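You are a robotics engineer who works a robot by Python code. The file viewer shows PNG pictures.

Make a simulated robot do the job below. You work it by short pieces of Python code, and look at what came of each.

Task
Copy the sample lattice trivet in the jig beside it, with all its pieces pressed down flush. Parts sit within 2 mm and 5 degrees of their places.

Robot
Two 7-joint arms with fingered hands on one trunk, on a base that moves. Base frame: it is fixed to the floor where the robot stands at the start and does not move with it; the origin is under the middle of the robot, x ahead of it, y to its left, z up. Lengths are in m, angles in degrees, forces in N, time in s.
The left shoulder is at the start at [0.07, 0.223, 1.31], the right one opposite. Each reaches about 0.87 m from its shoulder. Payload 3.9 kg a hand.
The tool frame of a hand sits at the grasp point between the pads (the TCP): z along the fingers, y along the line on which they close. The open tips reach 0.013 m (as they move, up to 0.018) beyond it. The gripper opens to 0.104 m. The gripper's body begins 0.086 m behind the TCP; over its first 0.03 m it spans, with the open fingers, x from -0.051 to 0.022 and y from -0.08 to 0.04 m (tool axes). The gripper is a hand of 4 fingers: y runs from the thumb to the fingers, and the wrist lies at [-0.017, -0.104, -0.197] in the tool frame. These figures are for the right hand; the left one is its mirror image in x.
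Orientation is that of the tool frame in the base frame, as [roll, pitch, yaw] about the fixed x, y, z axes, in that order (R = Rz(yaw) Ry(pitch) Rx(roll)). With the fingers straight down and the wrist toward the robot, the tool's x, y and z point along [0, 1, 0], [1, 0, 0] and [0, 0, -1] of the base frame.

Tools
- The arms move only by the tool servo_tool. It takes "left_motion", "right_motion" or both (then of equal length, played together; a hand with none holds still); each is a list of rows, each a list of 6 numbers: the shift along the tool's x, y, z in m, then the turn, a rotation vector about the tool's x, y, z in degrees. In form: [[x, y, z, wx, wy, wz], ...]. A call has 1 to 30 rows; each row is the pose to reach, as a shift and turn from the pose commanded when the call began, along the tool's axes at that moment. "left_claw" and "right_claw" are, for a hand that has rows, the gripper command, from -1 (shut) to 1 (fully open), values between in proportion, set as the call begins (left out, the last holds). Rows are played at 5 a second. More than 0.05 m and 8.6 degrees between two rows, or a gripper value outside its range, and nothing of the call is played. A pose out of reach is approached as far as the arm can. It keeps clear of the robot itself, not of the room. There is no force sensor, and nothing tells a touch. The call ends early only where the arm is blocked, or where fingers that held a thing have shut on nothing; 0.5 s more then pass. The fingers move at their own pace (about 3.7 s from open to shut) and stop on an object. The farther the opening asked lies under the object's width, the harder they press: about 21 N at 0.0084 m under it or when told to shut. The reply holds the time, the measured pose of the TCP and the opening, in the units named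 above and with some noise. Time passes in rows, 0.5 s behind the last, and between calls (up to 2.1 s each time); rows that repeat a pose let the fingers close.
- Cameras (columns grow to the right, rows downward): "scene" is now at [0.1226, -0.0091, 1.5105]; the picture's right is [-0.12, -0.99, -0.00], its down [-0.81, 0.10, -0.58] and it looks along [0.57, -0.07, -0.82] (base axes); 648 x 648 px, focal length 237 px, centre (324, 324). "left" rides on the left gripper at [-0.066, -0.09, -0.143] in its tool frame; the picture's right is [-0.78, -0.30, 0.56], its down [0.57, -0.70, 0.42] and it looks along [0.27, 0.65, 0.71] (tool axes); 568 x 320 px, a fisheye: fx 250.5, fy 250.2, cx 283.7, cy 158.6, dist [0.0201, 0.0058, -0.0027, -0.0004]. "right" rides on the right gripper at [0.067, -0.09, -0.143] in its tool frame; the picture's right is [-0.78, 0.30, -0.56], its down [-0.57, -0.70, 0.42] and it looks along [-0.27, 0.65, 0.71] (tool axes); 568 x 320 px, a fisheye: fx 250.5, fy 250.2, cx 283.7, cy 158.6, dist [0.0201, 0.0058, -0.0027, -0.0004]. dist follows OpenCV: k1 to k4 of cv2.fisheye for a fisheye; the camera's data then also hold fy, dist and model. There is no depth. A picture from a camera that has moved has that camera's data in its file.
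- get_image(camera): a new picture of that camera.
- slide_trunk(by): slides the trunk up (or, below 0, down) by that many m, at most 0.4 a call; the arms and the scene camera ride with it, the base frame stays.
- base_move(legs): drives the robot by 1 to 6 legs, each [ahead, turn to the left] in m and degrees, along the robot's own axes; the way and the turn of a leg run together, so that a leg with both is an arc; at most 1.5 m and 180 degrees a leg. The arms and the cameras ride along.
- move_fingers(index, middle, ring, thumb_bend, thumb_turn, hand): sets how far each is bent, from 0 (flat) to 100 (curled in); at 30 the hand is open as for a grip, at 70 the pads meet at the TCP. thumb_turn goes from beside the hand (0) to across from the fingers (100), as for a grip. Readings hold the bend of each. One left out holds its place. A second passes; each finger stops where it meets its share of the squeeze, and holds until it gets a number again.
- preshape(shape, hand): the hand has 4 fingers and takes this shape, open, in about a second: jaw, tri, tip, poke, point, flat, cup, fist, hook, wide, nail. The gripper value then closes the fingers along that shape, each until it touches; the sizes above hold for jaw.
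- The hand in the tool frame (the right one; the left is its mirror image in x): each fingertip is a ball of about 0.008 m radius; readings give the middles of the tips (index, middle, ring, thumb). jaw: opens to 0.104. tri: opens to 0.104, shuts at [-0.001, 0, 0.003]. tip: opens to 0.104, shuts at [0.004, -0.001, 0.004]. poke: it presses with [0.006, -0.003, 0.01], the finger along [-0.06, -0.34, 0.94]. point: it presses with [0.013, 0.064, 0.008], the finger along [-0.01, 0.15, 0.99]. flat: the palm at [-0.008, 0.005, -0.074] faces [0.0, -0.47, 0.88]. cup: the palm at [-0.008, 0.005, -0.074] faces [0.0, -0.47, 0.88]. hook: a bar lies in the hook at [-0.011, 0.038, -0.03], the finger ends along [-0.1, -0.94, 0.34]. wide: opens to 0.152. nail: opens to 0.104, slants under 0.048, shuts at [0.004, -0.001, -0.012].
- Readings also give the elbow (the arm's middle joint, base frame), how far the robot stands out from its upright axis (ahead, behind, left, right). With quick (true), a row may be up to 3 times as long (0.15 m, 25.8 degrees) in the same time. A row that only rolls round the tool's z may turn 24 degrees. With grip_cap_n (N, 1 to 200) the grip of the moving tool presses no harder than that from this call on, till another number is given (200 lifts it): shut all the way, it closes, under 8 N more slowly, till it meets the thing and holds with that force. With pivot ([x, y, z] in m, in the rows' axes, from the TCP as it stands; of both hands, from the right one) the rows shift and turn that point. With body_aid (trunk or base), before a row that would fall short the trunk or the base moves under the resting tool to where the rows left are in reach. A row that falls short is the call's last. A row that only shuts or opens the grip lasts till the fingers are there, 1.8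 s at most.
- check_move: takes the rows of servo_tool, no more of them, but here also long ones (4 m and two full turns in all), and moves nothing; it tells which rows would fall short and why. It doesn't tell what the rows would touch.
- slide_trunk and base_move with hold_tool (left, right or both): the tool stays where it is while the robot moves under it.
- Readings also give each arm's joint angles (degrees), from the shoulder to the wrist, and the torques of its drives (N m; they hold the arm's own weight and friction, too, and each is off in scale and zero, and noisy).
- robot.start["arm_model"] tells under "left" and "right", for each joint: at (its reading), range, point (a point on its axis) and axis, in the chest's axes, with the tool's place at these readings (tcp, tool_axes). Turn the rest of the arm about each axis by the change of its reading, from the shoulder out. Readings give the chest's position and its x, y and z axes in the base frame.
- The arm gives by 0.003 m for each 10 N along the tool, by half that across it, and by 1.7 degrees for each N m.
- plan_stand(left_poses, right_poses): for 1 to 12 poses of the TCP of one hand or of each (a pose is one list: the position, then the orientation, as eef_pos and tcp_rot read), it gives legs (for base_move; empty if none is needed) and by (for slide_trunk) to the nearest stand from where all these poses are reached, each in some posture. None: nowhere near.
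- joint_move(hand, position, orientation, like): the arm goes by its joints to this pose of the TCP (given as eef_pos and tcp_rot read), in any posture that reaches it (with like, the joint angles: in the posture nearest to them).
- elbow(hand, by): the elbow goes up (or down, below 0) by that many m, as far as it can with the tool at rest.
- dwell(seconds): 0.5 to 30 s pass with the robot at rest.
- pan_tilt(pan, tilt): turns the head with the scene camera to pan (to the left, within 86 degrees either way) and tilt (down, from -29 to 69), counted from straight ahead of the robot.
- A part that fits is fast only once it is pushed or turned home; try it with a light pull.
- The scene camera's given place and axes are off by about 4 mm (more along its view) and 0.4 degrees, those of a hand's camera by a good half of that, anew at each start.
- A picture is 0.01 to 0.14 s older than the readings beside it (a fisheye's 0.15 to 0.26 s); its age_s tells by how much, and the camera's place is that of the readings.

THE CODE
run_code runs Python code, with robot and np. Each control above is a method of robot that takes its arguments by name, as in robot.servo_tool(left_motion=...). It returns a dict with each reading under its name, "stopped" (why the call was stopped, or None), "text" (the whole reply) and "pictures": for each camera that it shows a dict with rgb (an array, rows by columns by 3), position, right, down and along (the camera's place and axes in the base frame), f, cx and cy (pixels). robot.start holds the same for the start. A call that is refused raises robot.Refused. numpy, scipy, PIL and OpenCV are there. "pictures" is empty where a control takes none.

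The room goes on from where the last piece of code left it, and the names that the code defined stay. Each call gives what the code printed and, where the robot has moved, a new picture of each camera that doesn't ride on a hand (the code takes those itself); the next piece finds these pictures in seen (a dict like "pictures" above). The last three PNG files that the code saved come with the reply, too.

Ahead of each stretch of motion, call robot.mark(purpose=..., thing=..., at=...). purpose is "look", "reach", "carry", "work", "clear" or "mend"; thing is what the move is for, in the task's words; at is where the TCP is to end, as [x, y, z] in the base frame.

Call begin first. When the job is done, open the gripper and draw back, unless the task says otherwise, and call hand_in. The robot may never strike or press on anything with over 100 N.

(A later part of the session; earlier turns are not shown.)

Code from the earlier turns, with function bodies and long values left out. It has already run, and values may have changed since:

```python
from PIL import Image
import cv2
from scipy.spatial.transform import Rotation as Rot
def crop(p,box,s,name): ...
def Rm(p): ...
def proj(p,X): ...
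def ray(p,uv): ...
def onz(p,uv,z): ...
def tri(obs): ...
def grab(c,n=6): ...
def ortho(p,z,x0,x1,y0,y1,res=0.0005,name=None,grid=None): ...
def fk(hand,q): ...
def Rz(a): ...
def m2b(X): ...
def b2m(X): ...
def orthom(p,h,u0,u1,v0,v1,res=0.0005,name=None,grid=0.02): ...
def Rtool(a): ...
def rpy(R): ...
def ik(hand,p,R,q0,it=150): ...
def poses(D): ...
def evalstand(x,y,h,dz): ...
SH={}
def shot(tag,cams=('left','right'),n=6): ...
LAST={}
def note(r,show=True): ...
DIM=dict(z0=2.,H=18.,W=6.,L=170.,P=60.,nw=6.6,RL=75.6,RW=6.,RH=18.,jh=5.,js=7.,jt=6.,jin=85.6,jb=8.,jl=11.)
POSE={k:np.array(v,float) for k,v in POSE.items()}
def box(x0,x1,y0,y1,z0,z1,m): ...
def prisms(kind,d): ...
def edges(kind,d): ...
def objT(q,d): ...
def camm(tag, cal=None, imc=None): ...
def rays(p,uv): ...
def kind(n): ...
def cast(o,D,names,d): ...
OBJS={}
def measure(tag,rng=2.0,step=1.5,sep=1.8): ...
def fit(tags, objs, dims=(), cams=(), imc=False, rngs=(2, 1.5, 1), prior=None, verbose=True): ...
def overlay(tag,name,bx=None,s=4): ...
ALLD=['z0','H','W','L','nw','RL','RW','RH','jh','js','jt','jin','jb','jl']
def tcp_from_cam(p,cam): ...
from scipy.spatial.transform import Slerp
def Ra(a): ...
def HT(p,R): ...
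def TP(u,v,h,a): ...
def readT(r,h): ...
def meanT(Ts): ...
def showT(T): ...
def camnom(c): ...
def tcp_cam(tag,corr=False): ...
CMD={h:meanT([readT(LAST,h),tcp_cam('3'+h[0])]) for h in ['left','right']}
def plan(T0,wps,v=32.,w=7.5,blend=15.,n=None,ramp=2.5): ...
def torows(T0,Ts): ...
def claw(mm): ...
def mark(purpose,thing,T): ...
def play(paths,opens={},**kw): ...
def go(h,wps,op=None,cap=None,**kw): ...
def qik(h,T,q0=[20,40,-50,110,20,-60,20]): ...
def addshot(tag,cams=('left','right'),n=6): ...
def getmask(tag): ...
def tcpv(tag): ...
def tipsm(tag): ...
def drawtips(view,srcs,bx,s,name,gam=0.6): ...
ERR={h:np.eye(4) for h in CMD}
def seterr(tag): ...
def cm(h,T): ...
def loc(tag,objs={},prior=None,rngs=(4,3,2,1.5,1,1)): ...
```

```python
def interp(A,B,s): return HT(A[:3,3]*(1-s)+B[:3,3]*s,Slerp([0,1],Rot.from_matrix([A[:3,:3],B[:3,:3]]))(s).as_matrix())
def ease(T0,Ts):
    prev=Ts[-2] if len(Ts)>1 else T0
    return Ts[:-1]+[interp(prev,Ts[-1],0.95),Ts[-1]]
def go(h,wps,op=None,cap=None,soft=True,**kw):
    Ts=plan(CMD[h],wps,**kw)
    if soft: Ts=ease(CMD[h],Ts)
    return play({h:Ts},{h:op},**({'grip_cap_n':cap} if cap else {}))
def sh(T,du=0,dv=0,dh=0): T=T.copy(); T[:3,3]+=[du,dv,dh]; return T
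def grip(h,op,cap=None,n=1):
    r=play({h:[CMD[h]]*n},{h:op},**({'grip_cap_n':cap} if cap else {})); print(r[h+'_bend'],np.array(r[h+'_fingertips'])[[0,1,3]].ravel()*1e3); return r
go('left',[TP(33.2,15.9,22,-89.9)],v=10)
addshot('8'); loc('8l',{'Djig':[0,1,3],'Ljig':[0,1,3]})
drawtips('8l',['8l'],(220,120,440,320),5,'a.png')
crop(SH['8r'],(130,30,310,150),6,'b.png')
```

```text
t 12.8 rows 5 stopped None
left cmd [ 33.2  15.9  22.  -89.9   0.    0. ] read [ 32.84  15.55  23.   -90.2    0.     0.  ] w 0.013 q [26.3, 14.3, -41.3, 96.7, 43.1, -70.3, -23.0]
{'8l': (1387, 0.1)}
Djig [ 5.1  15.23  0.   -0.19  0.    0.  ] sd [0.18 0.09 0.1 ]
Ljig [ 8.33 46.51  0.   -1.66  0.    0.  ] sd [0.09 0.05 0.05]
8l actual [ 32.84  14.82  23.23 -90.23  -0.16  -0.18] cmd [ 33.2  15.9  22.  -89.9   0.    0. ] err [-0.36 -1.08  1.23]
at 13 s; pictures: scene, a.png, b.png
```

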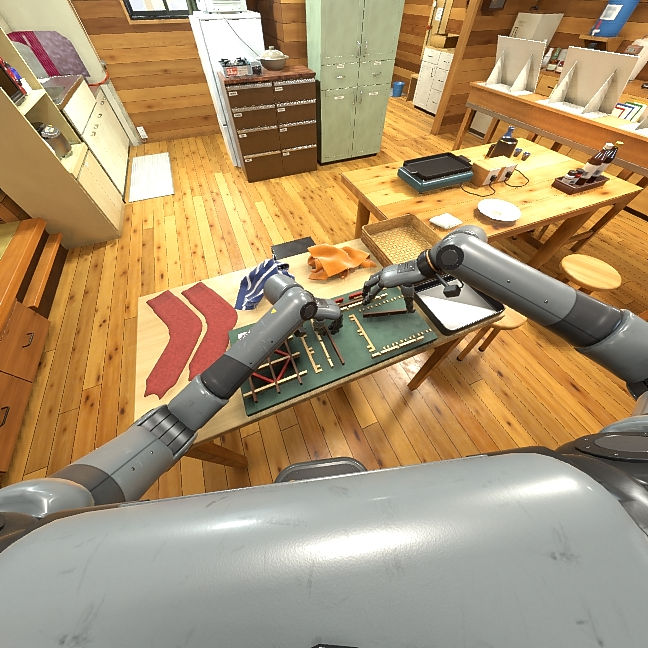

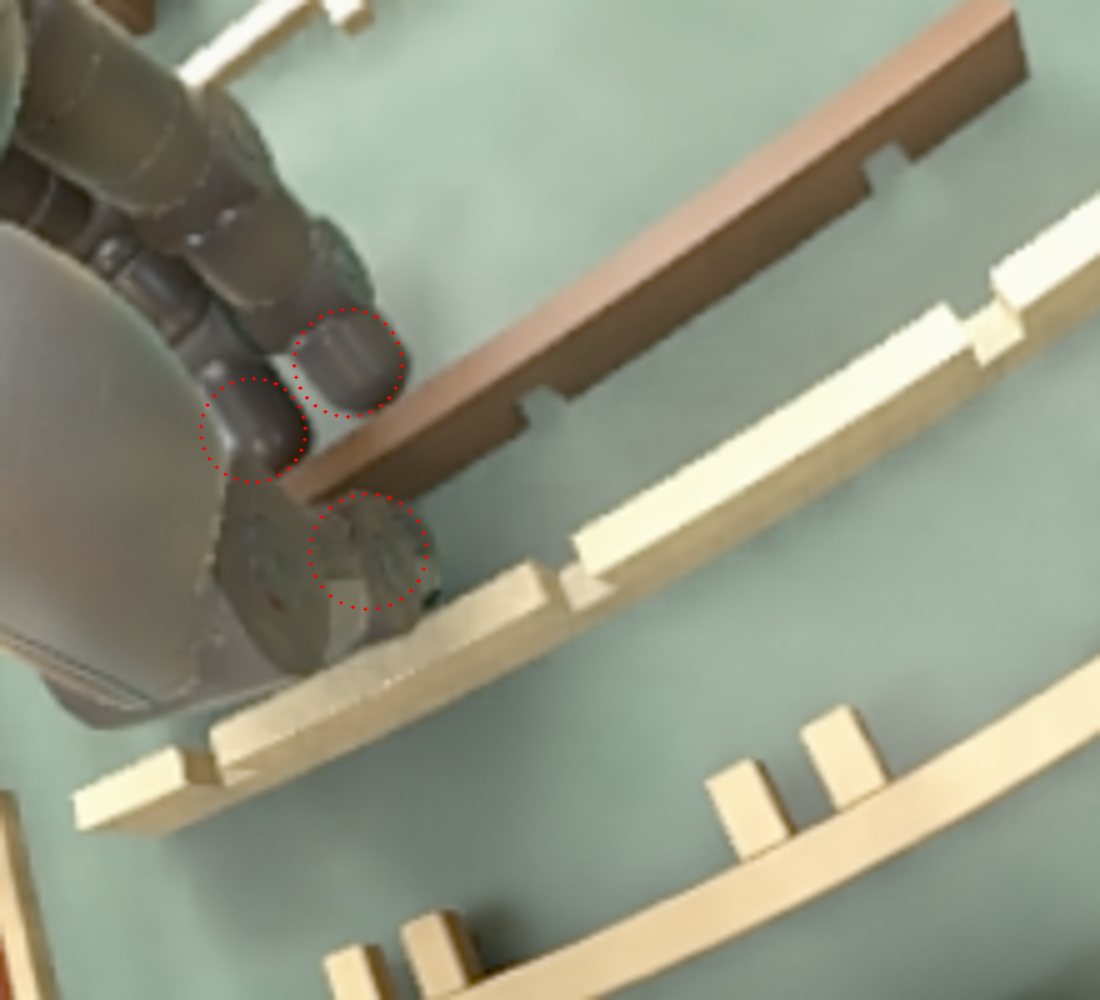

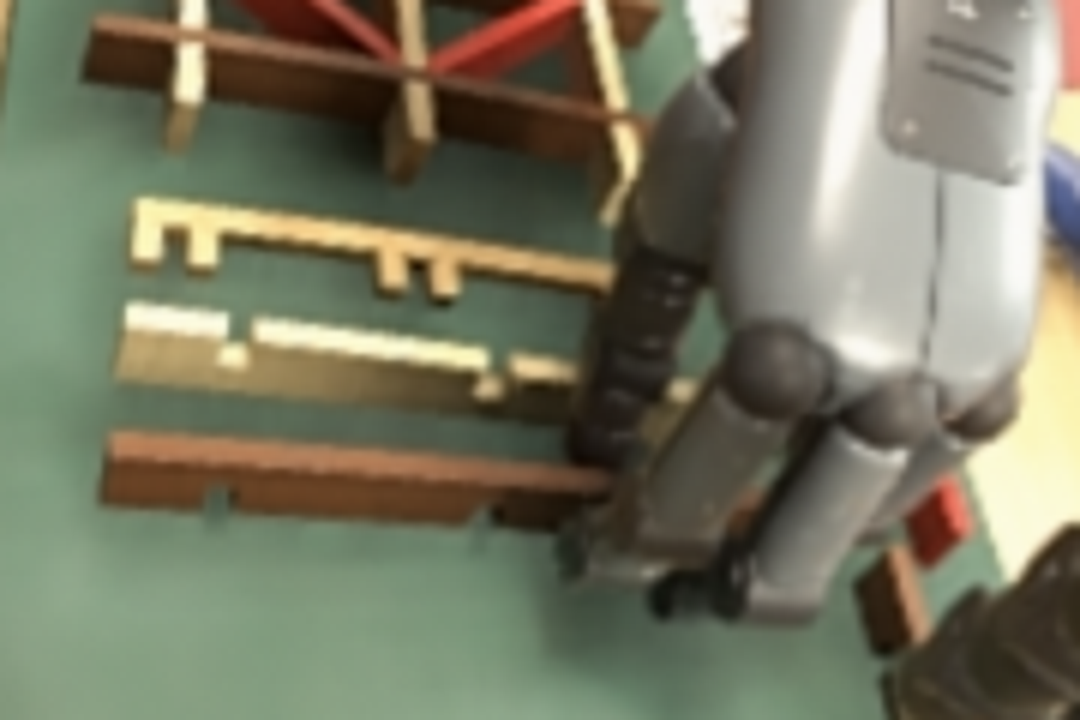

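```python
go('left',[sh(CMD['left'],0,0.3,-2.3)],soft=False,n=1)
addshot('9',('left',),2); loc('9l')
grip('left',0,cap=12,n=2)
addshot('10'); loc('10l',{'Djig':[0,1,2,3,4,5],'Ljig':[0,1,3]})
drawtips('10l',['10l'],(220,120,440,320),5,'a.png')
```

```text
t 13.5 rows 1 stopped None
left cmd [ 33.2  16.2  19.7 -89.9   0.    0. ] read [ 32.54  15.23  19.2  -90.2    0.     0.  ] w 0.013 q [26.0, 14.3, -41.4, 96.6, 43.1, -70.0, -23.2]
{'9l': (1357, 0.11)}
9l actual [ 32.53  14.72  19.89 -90.26  -0.2   -0.13] cmd [ 33.2  16.2  19.7 -89.9   0.    0. ] err [-0.67 -1.48  0.19]
t 15.0 rows 2 stopped None
left cmd [ 33.2  16.2  19.7 -89.9   0.    0. ] read [ 32.61  15.1   19.2  -90.2    0.     0.  ] w 0.0001 q [26.1, 14.3, -41.4, 96.5, 43.1, -70.0, -23.2]
[69.0, 70.0, 100.0, 70.0, 100.0] [-6.7  8.1  3.8 11.7  7.3  3.8  1.  -8.7  3.1]
{'10l': (1346, 0.1)}
Djig [ 5.   14.   -0.54  2.48  0.57  3.22] sd [0.21 0.88 1.42 1.03 1.63 0.54]
Ljig [ 8.31 46.5   0.   -1.69  0.    0.  ] sd [0.09 0.05 0.05]
10l actual [ 32.92  15.05  19.35 -90.26  -0.2   -0.12] cmd [ 33.2  16.2  19.7 -89.9   0.    0. ] err [-0.28 -1.15 -0.35]
at 15 s; pictures: scene, a.png
```

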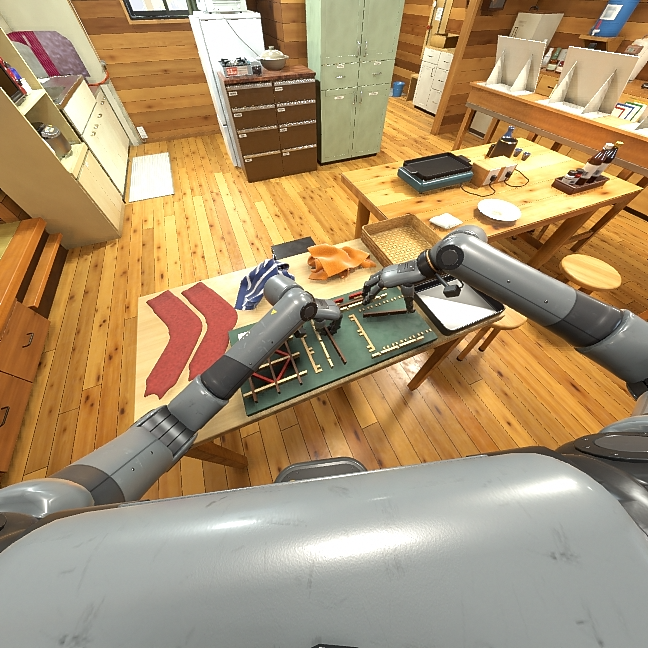

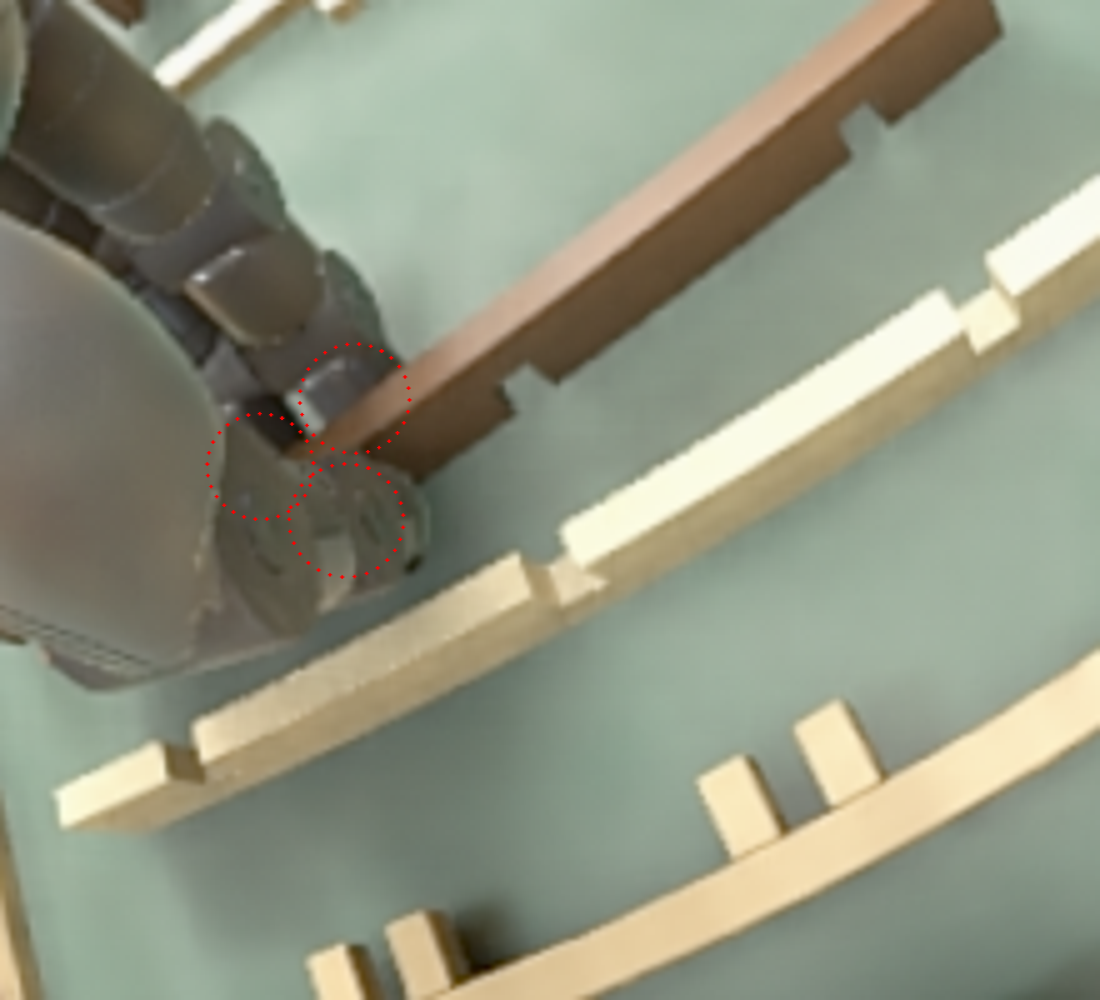

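```python
ALL6=[0,1,2,3,4,5]
def toT(q): R,T=objT(q,DIM); return HT(T,R)
def fromT(T):
    e=Rot.from_matrix(T[:3,:3]).as_euler('xyz',degrees=True); return np.r_[T[0,3],T[1,3],T[2,3]-DIM['z0'],e[::-1]]
# keep the earlier pictures tied to the strip's earlier pose
POSE['Djig@0']=np.array([5.02,15.4,0,-0.08,0,0])
for t in OBJS:
    if t not in ('10l','10r'): OBJS[t]=['Djig@0' if n=='Djig' else n for n in OBJS[t]]
fit(['10r'],{},imc=3,rngs=(3,2,1.5))
fit(['10l','10r'],{'Djig':ALL6},imc=3,rngs=(2,1.5,1,1))
HELD={'left':('Djig',np.linalg.inv(tcpv('10l'))@toT(POSE['Djig']))}
PARK=TP(70,178,58,-90)
mark('carry','dark strip, out of the jig until the pale strips are laid',PARK)
r=go('left',[sh(CMD['left'],0,0,42),PARK],v=[13,30],blend=14)
addshot('11')
crop(SH['11l'],(0,0,568,320),2.4,'a.png');crop(SH['11r'],(0,0,568,320),2.4,'b.png')
print(r['left_fingertips'],r['left_elbow'])
```

```text
{'10r': (1424, 0.12)}
{'10l': (1359, 0.1), '10r': (1453, 0.12)}
Djig [ 5.03 14.56  0.39  2.91 -0.09  3.13] sd [0.16 0.15 0.21 0.15 0.24 0.34]
t 17.6 rows 12 stopped None
left cmd [ 70. 178.  58. -90.   0.   0.] read [ 68.37 177.99  58.2  -90.2   -0.1    0.  ] w 0.0 q [14.9, 31.6, -23.9, 113.4, 58.3, -79.0, -33.6]
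[[-0.0067, 0.0081, 0.0038], [0.0106, 0.0076, 0.004], [0.0307, -0.005, -0.0634], [0.001, -0.0087, 0.0031]] [0.3345, 0.3568, 0.9726]
at 18 s; pictures: scene, a.png, b.png
```

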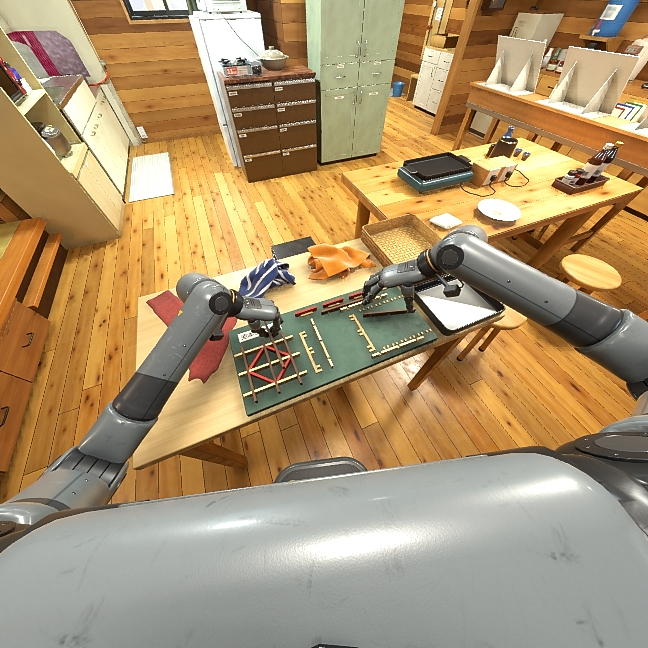

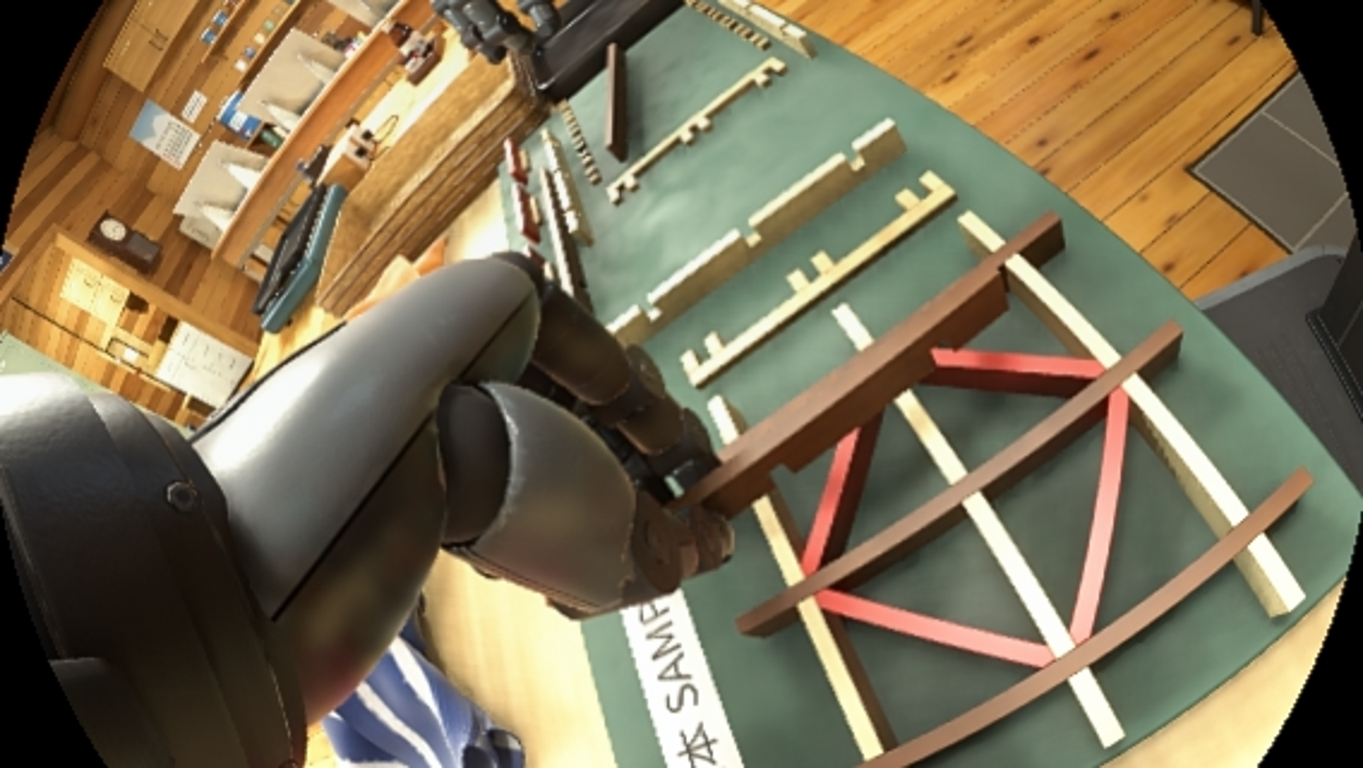

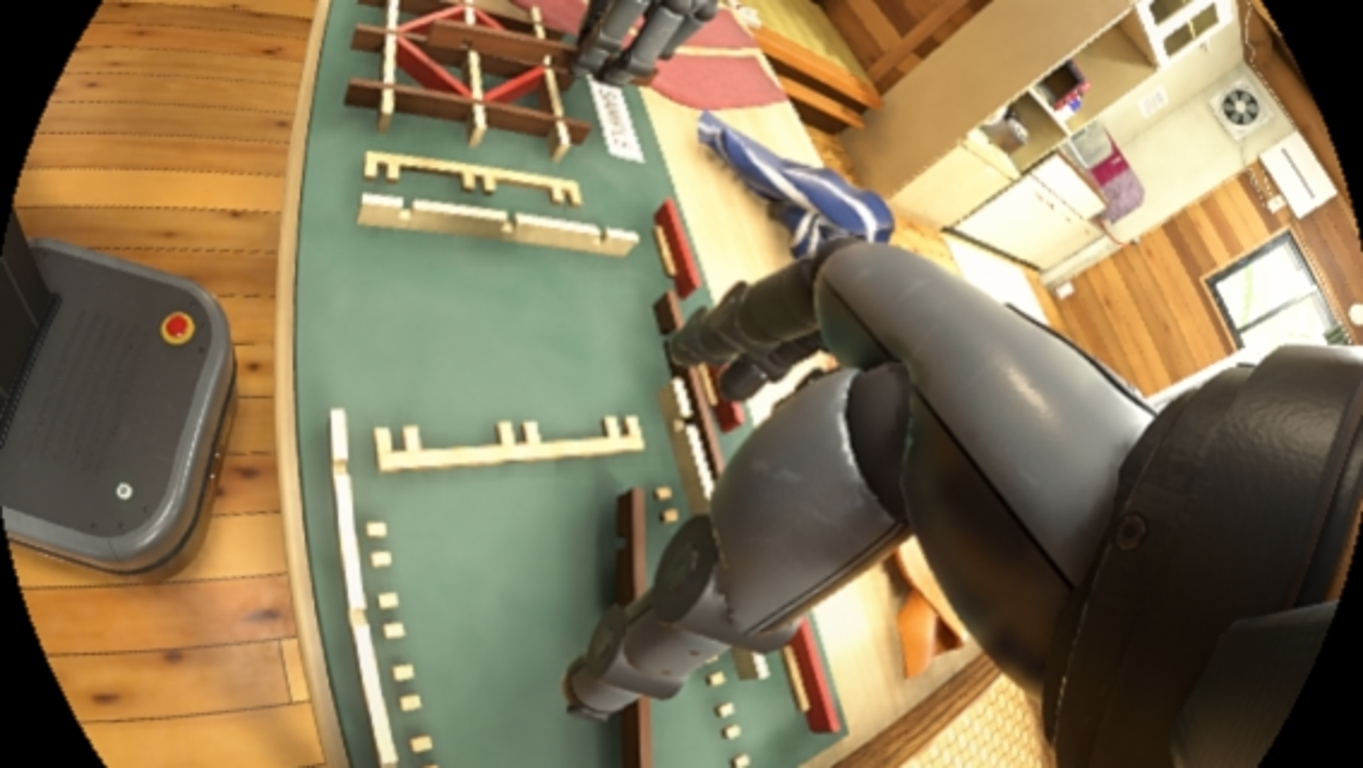

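```python
VER=[0]
def bump(n,keep=()):
    VER[0]+=1; k='%s@%d'%(n,VER[0]); POSE[k]=POSE[n].copy()
    for t in OBJS:
        if t not in keep: OBJS[t]=[k if x==n else x for x in OBJS[t]]
def rel(T):
    # held pose shown in a frame with x along tool x, z up
    F=HT([0,0,0],np.diag([1,-1,-1.])); X=F@T; e=Rot.from_matrix(X[:3,:3]).as_euler('xyz',degrees=True); return np.round(np.r_[X[:3,3],e[::-1]],2)
print(rel(HELD['left'][1]))
bump('Djig',('11l','11r')); bump('Ljig',('11l','11r'))
POSE['Djig']=fromT(tcpv('11l')@HELD['left'][1])
fit(['11l','11r'],{'Djig':ALL6,'Ljig':[0,1,3]},imc=3,rngs=(3,2,1.5,1,1))
seterr('11l'); seterr('11r')
print(rel(np.linalg.inv(tcpv('11l'))@toT(POSE['Djig'])))
overlay('11l','a.png',s=3.6);overlay('11r','b.png',bx=(130,0,310,130),s=6)
```

```text
[-27.85  -0.56 -15.34   3.17  -0.22   3.32]
{'11l': (2918, 0.12), '11r': (1446, 0.12)}
Djig [ 40.57 174.69  39.01   3.13  -1.37   2.43] sd [0.21 0.15 0.19 0.14 0.21 0.33]
Ljig [ 8.23 46.64  0.   -1.57  0.    0.  ] sd [0.2  0.09 0.11]
11l actual [ 68.12 175.01  57.89 -90.27  -0.34  -0.11] cmd [ 70. 178.  58. -90.   0.   0.] err [-1.88 -2.99 -0.11]
11r actual [ -10.58 -140.46  123.88   49.99   -0.05   -0.13] cmd [ -10. -140.  125.   50.    0.    0.] err [-0.58 -0.46 -1.12]
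[-27.52  -0.36 -15.24   3.39  -1.5    2.76]
at 18 s; pictures: a.png, b.png
```

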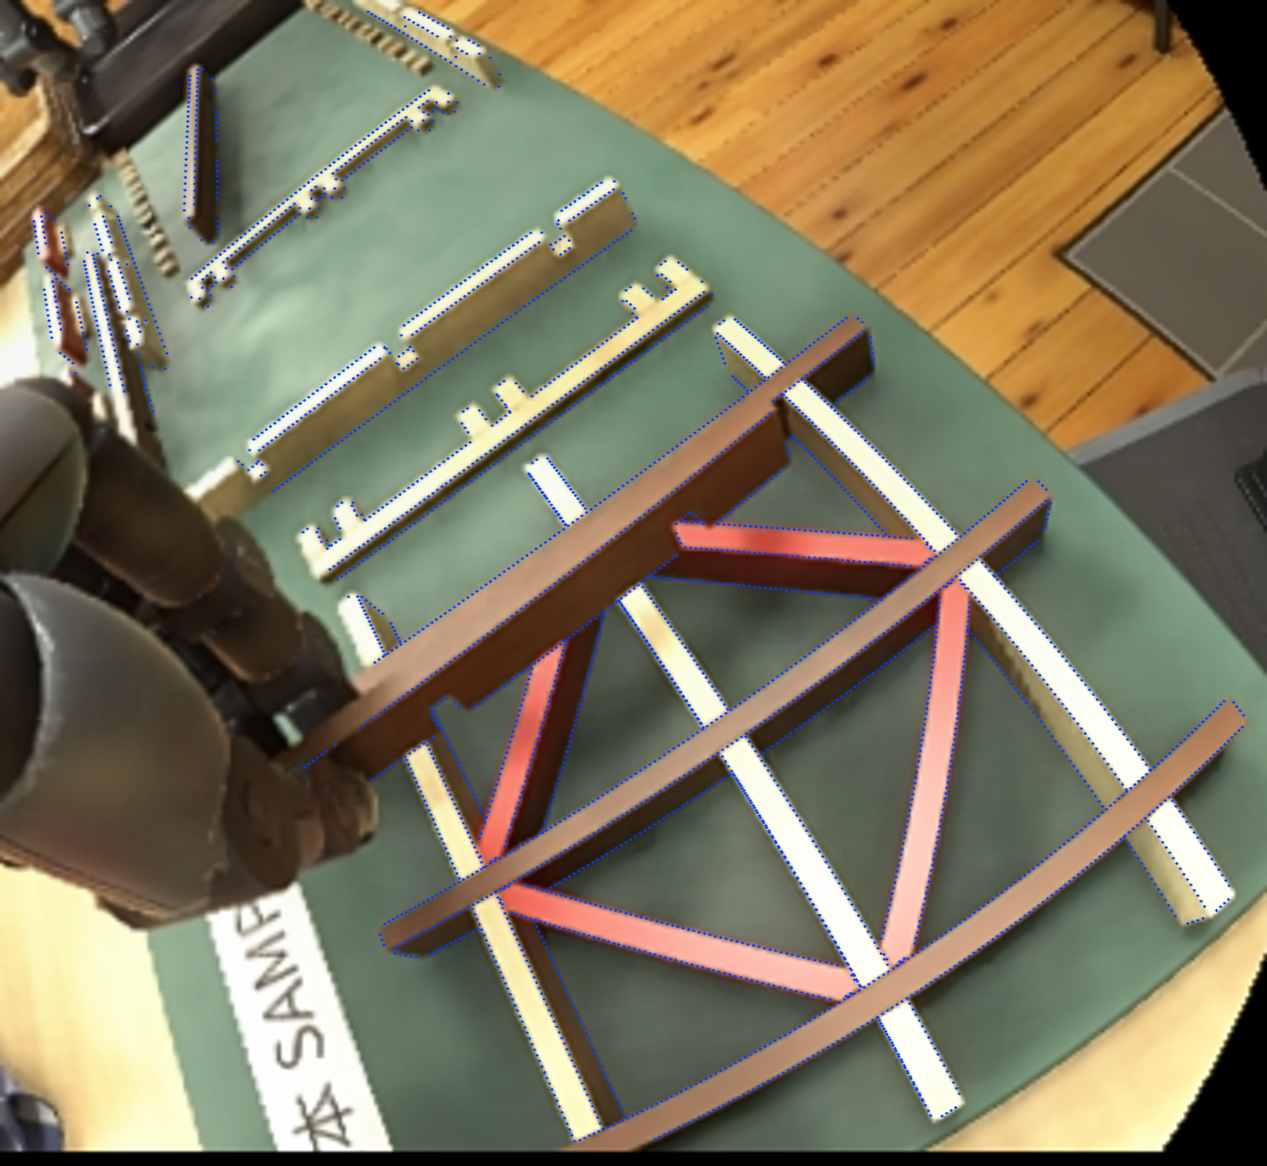

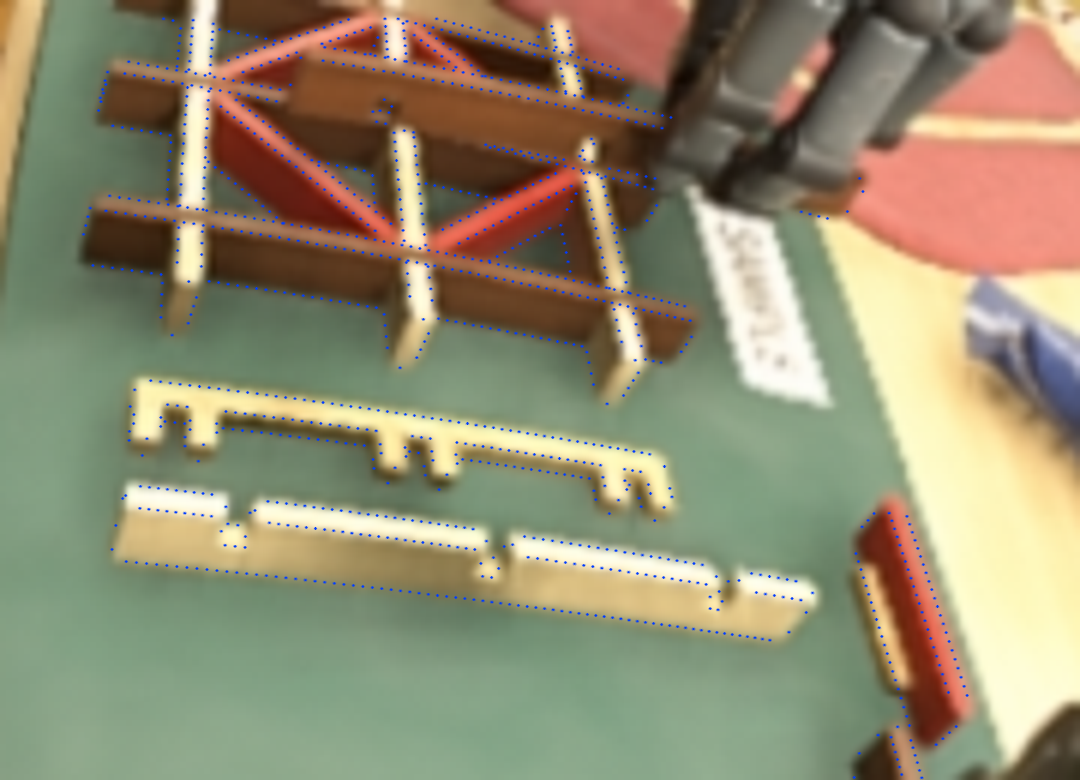

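```python
FF=HT([0,0,0],np.diag([1,-1,-1.]))
GY={'left':3.2,'right':-3.2}; GR={'left':3.,'right':3.}
def Gnom(h,xo,hc=12.): return FF@HT([0,0.3,-3.5],Rot.from_euler('xyz',[GR[h],0,GY[h]],degrees=True).as_matrix())@HT([xo,0,-hc],np.eye(3))
def graspT(h,n,xo,hc=12.): return toT(POSE[n])@np.linalg.inv(Gnom(h,xo,hc))
HELD['left']=('Djig',np.linalg.inv(tcpv('11l'))@toT(POSE['Djig']))
NS=[11]
def look(free={},cams=('left','right'),prior=None,rngs=(4,3,2,1.5,1,1),hp=[1,1,1,2,2,2]):
    NS[0]+=1; s=str(NS[0]); objs=dict(free); pr=dict(prior or {})
    for n in free: bump(n)
    for h,(n,G) in HELD.items(): bump(n); objs[n]=ALL6; pr.setdefault(n,hp)
    addshot(s,cams); tags=[s+c[0] for c in cams]
    for k in range(2):
        for h,(n,G) in HELD.items(): POSE[n]=fromT(tcpv(s+h[0])@G)
        if k==0: fit(tags,{n:[0,1,2] for n,G in HELD.values()},imc=3,rngs=rngs[:3],verbose=False)
    fit(tags,objs,imc=3,rngs=rngs[1:],prior=pr)
    for t in tags:
        if t[-1]!='s': seterr(t)
    for h,(n,G) in list(HELD.items()):
        HELD[h]=(n,np.linalg.inv(tcpv(s+h[0]))@toT(POSE[n])); print('in',h,n,rel(HELD[h][1]))
    return s
POSE['Ljig'][3]+=180
TG=graspT('right','Ljig',16); print(showT(TG))
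mark('reach','pale strip standing in the jig',TG)
r=note(robot.preshape(shape='tri',hand='right'),False)
r=go('right',[cm('right',sh(TG,0,-10,42)),cm('right',sh(TG,0,0,20))],op=16,v=[26,14])
s=look()
overlay(s+'l','a.png',s=3.6);overlay(s+'r','b.png',s=3.6); print(r['right_fingertips'])
```

```text
[24.21 46.32 19.2  91.63 -3.   -0.17]
t 21.4 rows 12 stopped None
right cmd [24.79 46.78 40.32 91.64 -3.04 -0.04] read [24.74 47.17 40.7  91.69 -3.1   0.2 ] w 0.0153 q [39.3, 38.8, -47.6, 97.6, 88.7, -72.7, -59.5]
{'12l': (2626, 0.13), '12r': (1294, 0.1)}
Djig [ 41.47 177.07  37.72   1.86  -0.44   2.57] sd [0.16 0.12 0.13 0.11 0.15 0.3 ]
12l actual [ 69.28 177.24  57.1  -90.25  -0.24  -0.13] cmd [ 70. 178.  58. -90.   0.   0.] err [-0.72 -0.76 -0.9 ]
12r actual [25.01 46.05 39.49 91.5  -3.07  0.2 ] cmd [24.79 46.78 40.32 91.64 -3.04 -0.04] err [ 0.21 -0.73 -0.84]
in left Djig [-27.77  -0.23 -15.75   2.11  -0.57   2.81]
[[0.0074, 0.0164, 0.0038], [-0.0105, 0.016, 0.0038], [-0.0296, -0.0074, -0.0541], [-0.0007, -0.0175, 0.0032]]
at 21 s; pictures: scene, a.png, b.png
```

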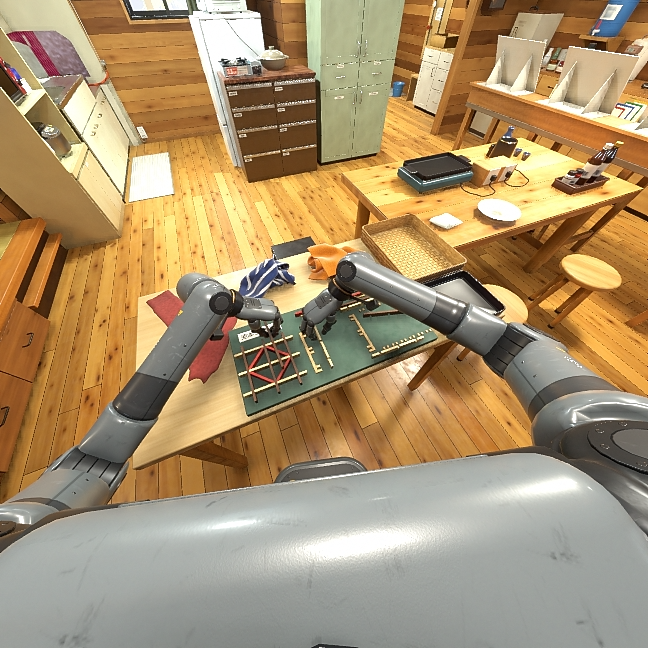

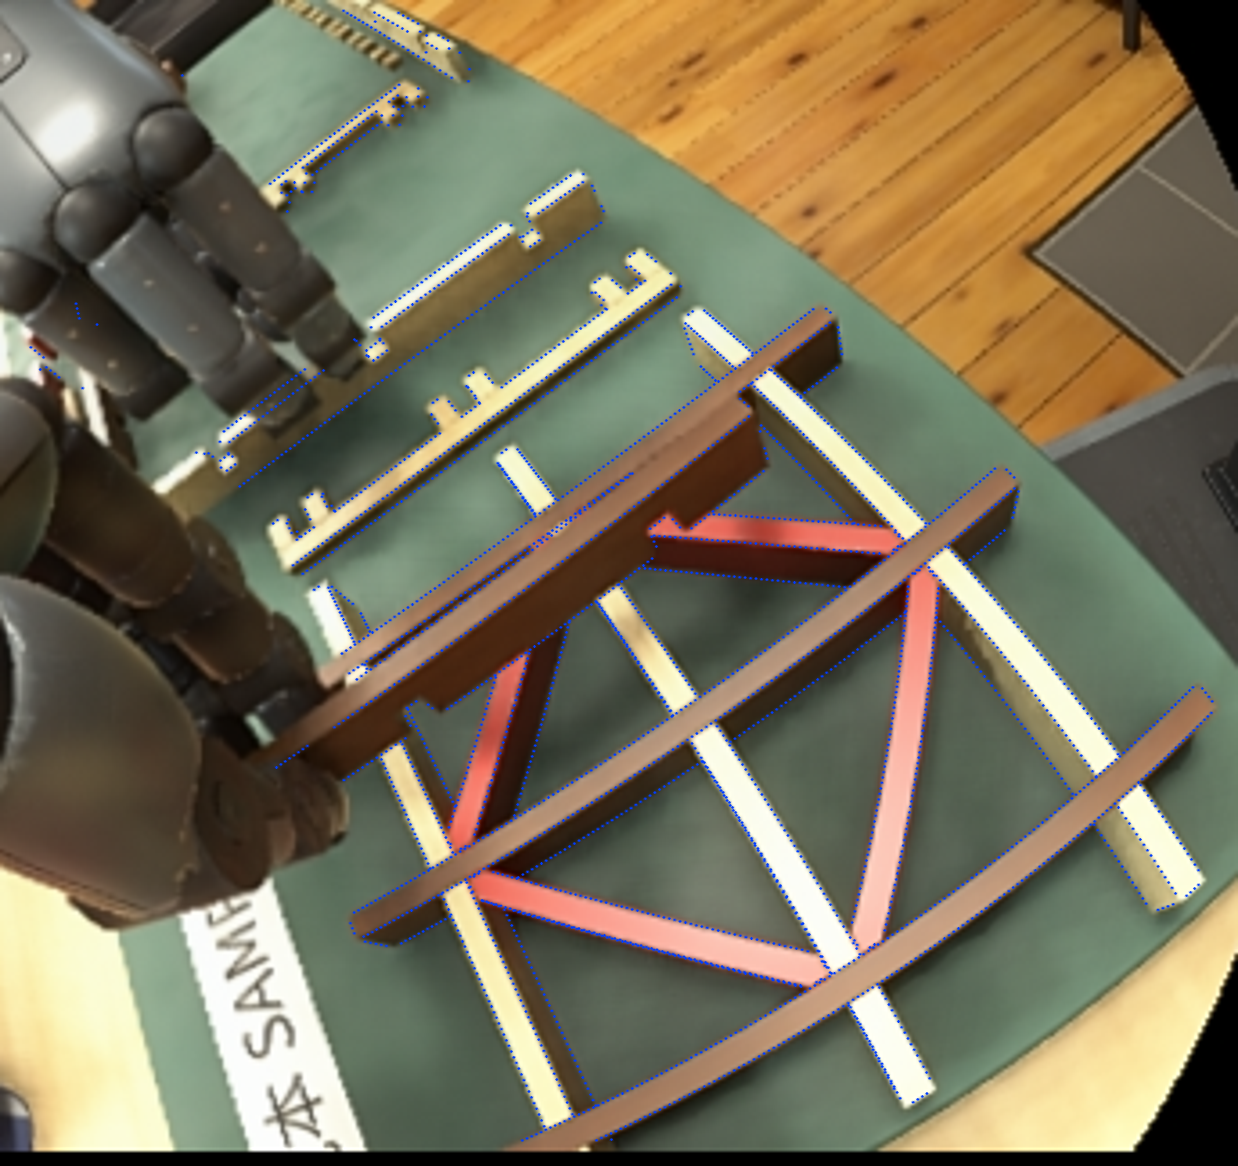

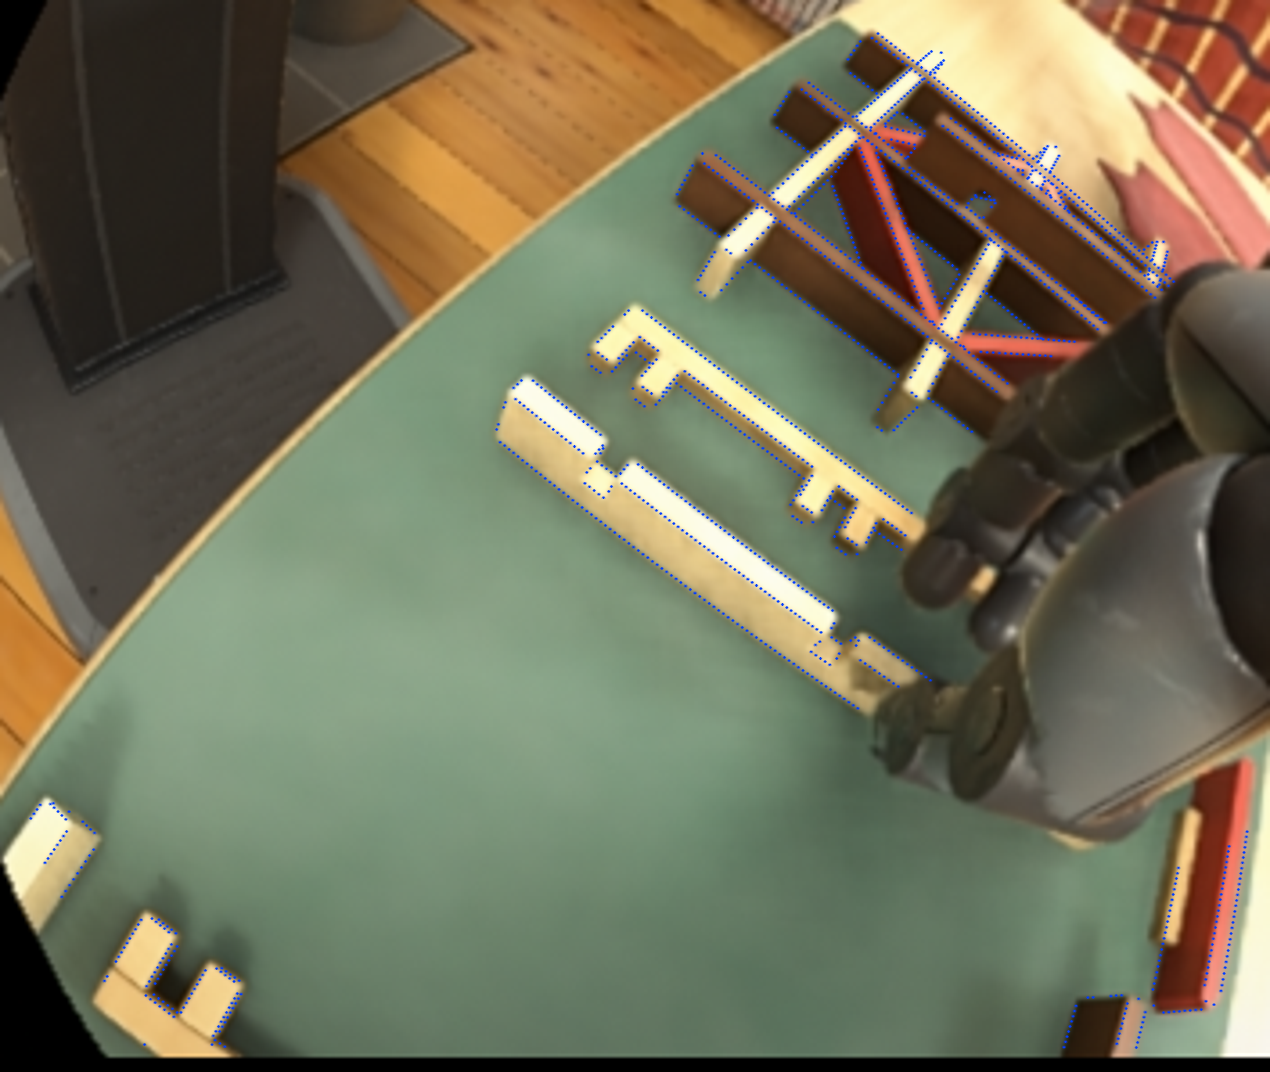

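```python
TB=['0l','0r','3l','3r','4l','4r','5l','5r','8l','11r','12l','12r']
names=sorted({n for t in TB for n in OBJS[t]})
held=[n for n in names if abs(POSE[n][2])>5]
Ms=fit(TB,{n:(ALL6 if n in held else [0,1,3]) for n in names},dims=ALLD,cams=['left','right'],imc=1,rngs=(1.5,1,1),verbose=2)
seterr('12l');seterr('12r')
HELD['left']=('Djig',np.linalg.inv(tcpv('12l'))@toT(POSE['Djig']))
drawtips('12r',['12r'],(200,120,400,320),5,'a.png')
drawtips('12l',['12l','12r'],(160,0,360,260),4,'b.png')
```

```text
{'0l': (1684, 0.12), '0r': (1345, 0.09), '3l': (2378, 0.1), '3r': (1549, 0.1), '4l': (2324, 0.1), '4r': (1653, 0.12), '5l': (1102, 0.11), '5r': (1242, 0.11), '8l': (1390, 0.09), '11r': (1441, 0.11), '12l': (2634, 0.12), '12r': (1292, 0.09)}
{'z0': (3.68, 1.69), 'H': (17.73, 0.08), 'W': (6.0, 0.03), 'L': (169.9, 0.13), 'nw': (6.45, 0.12), 'RL': (75.37, 0.24), 'RW': (6.13, 0.06), 'RH': (17.88, 0.1), 'jh': (5.62, 0.09), 'js': (6.93, 0.07), 'jt': (6.34, 0.06), 'jin': (85.63, 0.05), 'jb': (7.21, 0.07), 'jl': (11.42, 0.05)}
Dback [105.19 -79.75   0.    88.68   0.     0.  ] sd [0.5  0.71 0.16]
Djig [ 40.69 177.17  37.74   1.95  -0.43   2.54] sd [0.56 0.56 0.13 0.18 0.15 0.32]
Djig@0 [ 4.68 15.38  0.    0.01  0.    0.  ] sd [0.42 0.49 0.14]
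Djig@3 [ 39.5  174.24  39.22   4.04  -0.82   1.77] sd [3.29 6.46 4.02 2.05 1.34 2.84]
Drack [  24.43 -195.98    0.     74.26    0.      0.  ] sd [0.68 0.62 0.15]
Lback [  91.52 -140.11    0.     90.04    0.      0.  ] sd [0.58 0.69 0.16]
Lfront [ -93.34 -151.85    0.     88.73    0.      0.  ] sd [0.58 0.44 0.14]
Ljig [  7.86  46.66   0.   178.46   0.     0.  ] sd [0.42 0.5  0.16]
Ljig@2 [ 7.85 46.62  0.   -1.5   0.    0.  ] sd [0.41 0.5  0.14]
jig [-3.89  2.76  0.    0.    0.    0.  ] sd [0.4  0.49 0.14]
r1 [130.84  47.86   0.    89.96   0.     0.  ] sd [0.43 0.73 0.25]
r2 [130.97 -47.     0.    90.14   0.     0.  ] sd [0.48 0.75 0.35]
r3 [ 131.1  -141.82    0.     90.05    0.      0.  ] sd [0.61 0.81 0.39]
r4 [ 131.2  -237.43    0.     89.86    0.      0.  ] sd [0.79 0.82 0.43]
sample [ -3.94 202.85   0.    -0.02   0.     0.  ] sd [0.57 0.48 0.14]
left [ 2.57 -2.04  3.08 -0.03 -0.2  -0.06  0.13] sd [1.04 0.84 1.28 0.09 0.07 0.1  0.01]
right [ 2.    0.27  1.49 -0.24 -0.07 -0.07  0.23] sd [1.07 0.84 1.29 0.09 0.07 0.1  0.01]
0l [-0.47 -0.09 -0.12  0.03  0.04 -0.02]
0r [-0.79 -0.12 -0.52  0.   -0.08  0.  ]
3l [1.27 0.36 0.38 0.01 0.1  0.02]
3r [ 0.   -0.82  1.25 -0.04 -0.04 -0.05]
4l [-1.33  0.79 -0.13  0.04  0.03  0.14]
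4r [ 0.42  0.88 -0.1  -0.2   0.11  0.17]
5l [ 0.81 -1.25  0.89 -0.31 -0.22 -0.16]
5r [ 0.09 -0.07 -0.47  0.05 -0.   -0.09]
8l [ 0.56 -1.12 -1.18  0.14  0.02  0.02]
11r [ 0.36 -0.09 -0.3   0.05 -0.02 -0.07]
12l [-0.58  1.1   0.33  0.09  0.02  0.  ]
12r [0.12 0.24 0.22 0.11 0.03 0.02]
12l actual [ 68.95 177.1   57.21 -90.24  -0.15  -0.04] cmd [ 70. 178.  58. -90.   0.   0.] err [-1.05 -0.9  -0.79]
12r actual [24.3  45.84 39.2  91.5  -2.98  0.24] cmd [24.79 46.78 40.32 91.64 -3.04 -0.04] err [-0.5  -0.94 -1.12]
at 21 s; pictures: a.png, b.png
```

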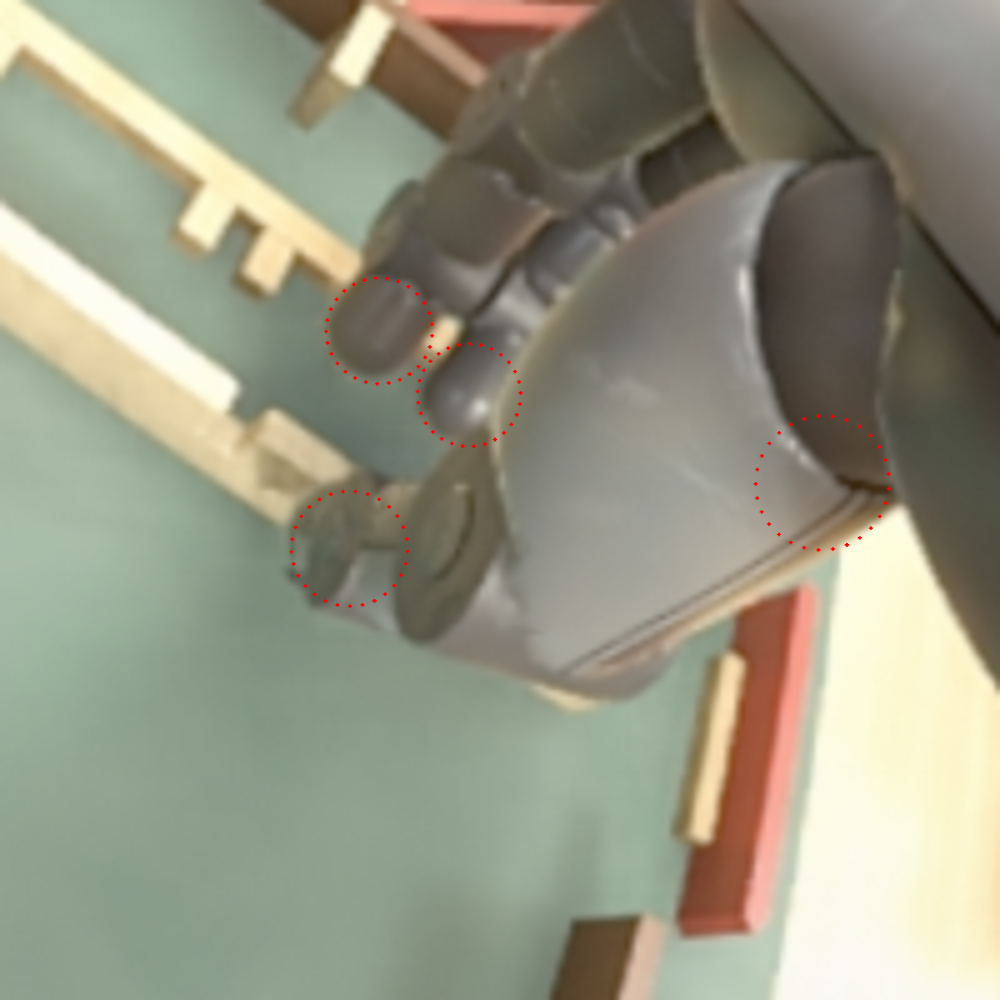

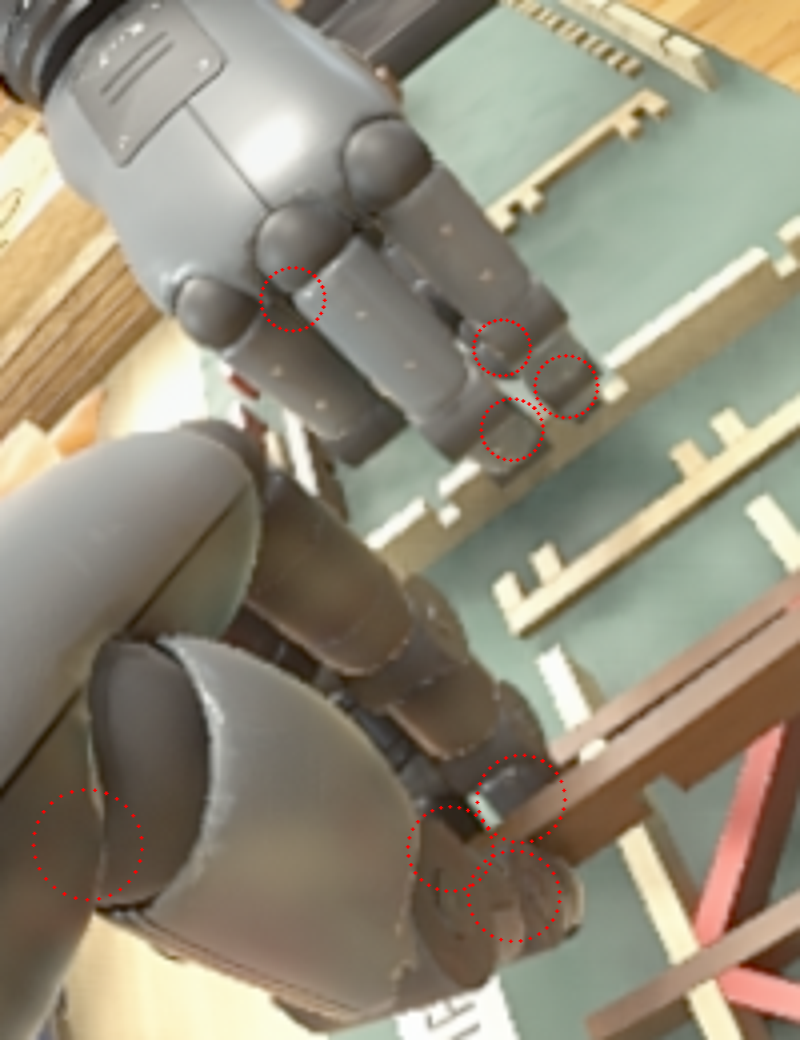

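```python
TG=graspT('right','Ljig',16,12.5); print(showT(TG))
go('right',[cm('right',TG)],v=12)
grip('right',0,cap=12)
s=look({'Ljig':ALL6})
HELD['right']=('Ljig',np.linalg.inv(tcpv(s+'r'))@toT(POSE['Ljig'])); print(rel(HELD['right'][1]))
overlay(s+'r','b.png',s=3.6)
```

```text
[23.84 46.34 19.69 91.67 -3.   -0.17]
t 22.5 rows 5 stopped None
right cmd [24.34 47.28 20.81 91.8  -3.06 -0.45] read [25.4  46.56 20.3  91.73 -3.2  -0.5 ] w 0.0153 q [38.2, 37.8, -48.4, 95.7, 87.7, -71.0, -61.9]
t 24.0 rows 1 stopped None
right cmd [24.34 47.28 20.81 91.8  -3.06 -0.45] read [25.23 46.71 20.5  91.73 -3.2  -0.5 ] w 0.0018 q [38.1, 37.8, -48.4, 95.8, 87.7, -71.0, -61.8]
[69.0, 70.0, 99.0, 69.0, 100.0] [  7.6   9.3   4.  -11.    7.7   4.3   0.   -8.8   2.9]
{'13l': (2625, 0.12), '13r': (1211, 0.1)}
Ljig [  7.92  47.99   0.92 176.97   0.58   0.07] sd [0.13 0.27 0.11 0.11 0.12 0.86]
Djig [ 40.62 177.3   37.77   1.96  -0.4    2.55] sd [0.15 0.15 0.18 0.14 0.2  0.3 ]
13l actual [ 68.87 177.19  57.17 -90.25  -0.16  -0.09] cmd [ 70. 178.  58. -90.   0.   0.] err [-1.13 -0.81 -0.83]
13r actual [24.25 46.   19.3  91.55 -3.21 -0.41] cmd [24.34 47.28 20.81 91.8  -3.06 -0.45] err [-0.09 -1.29 -1.51]
in left Djig [-28.23   0.03 -15.77   2.21  -0.5    2.7 ]
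[ 16.38  -1.61 -14.7   -4.54   0.42   3.31]
at 24 s; pictures: scene, b.png
```

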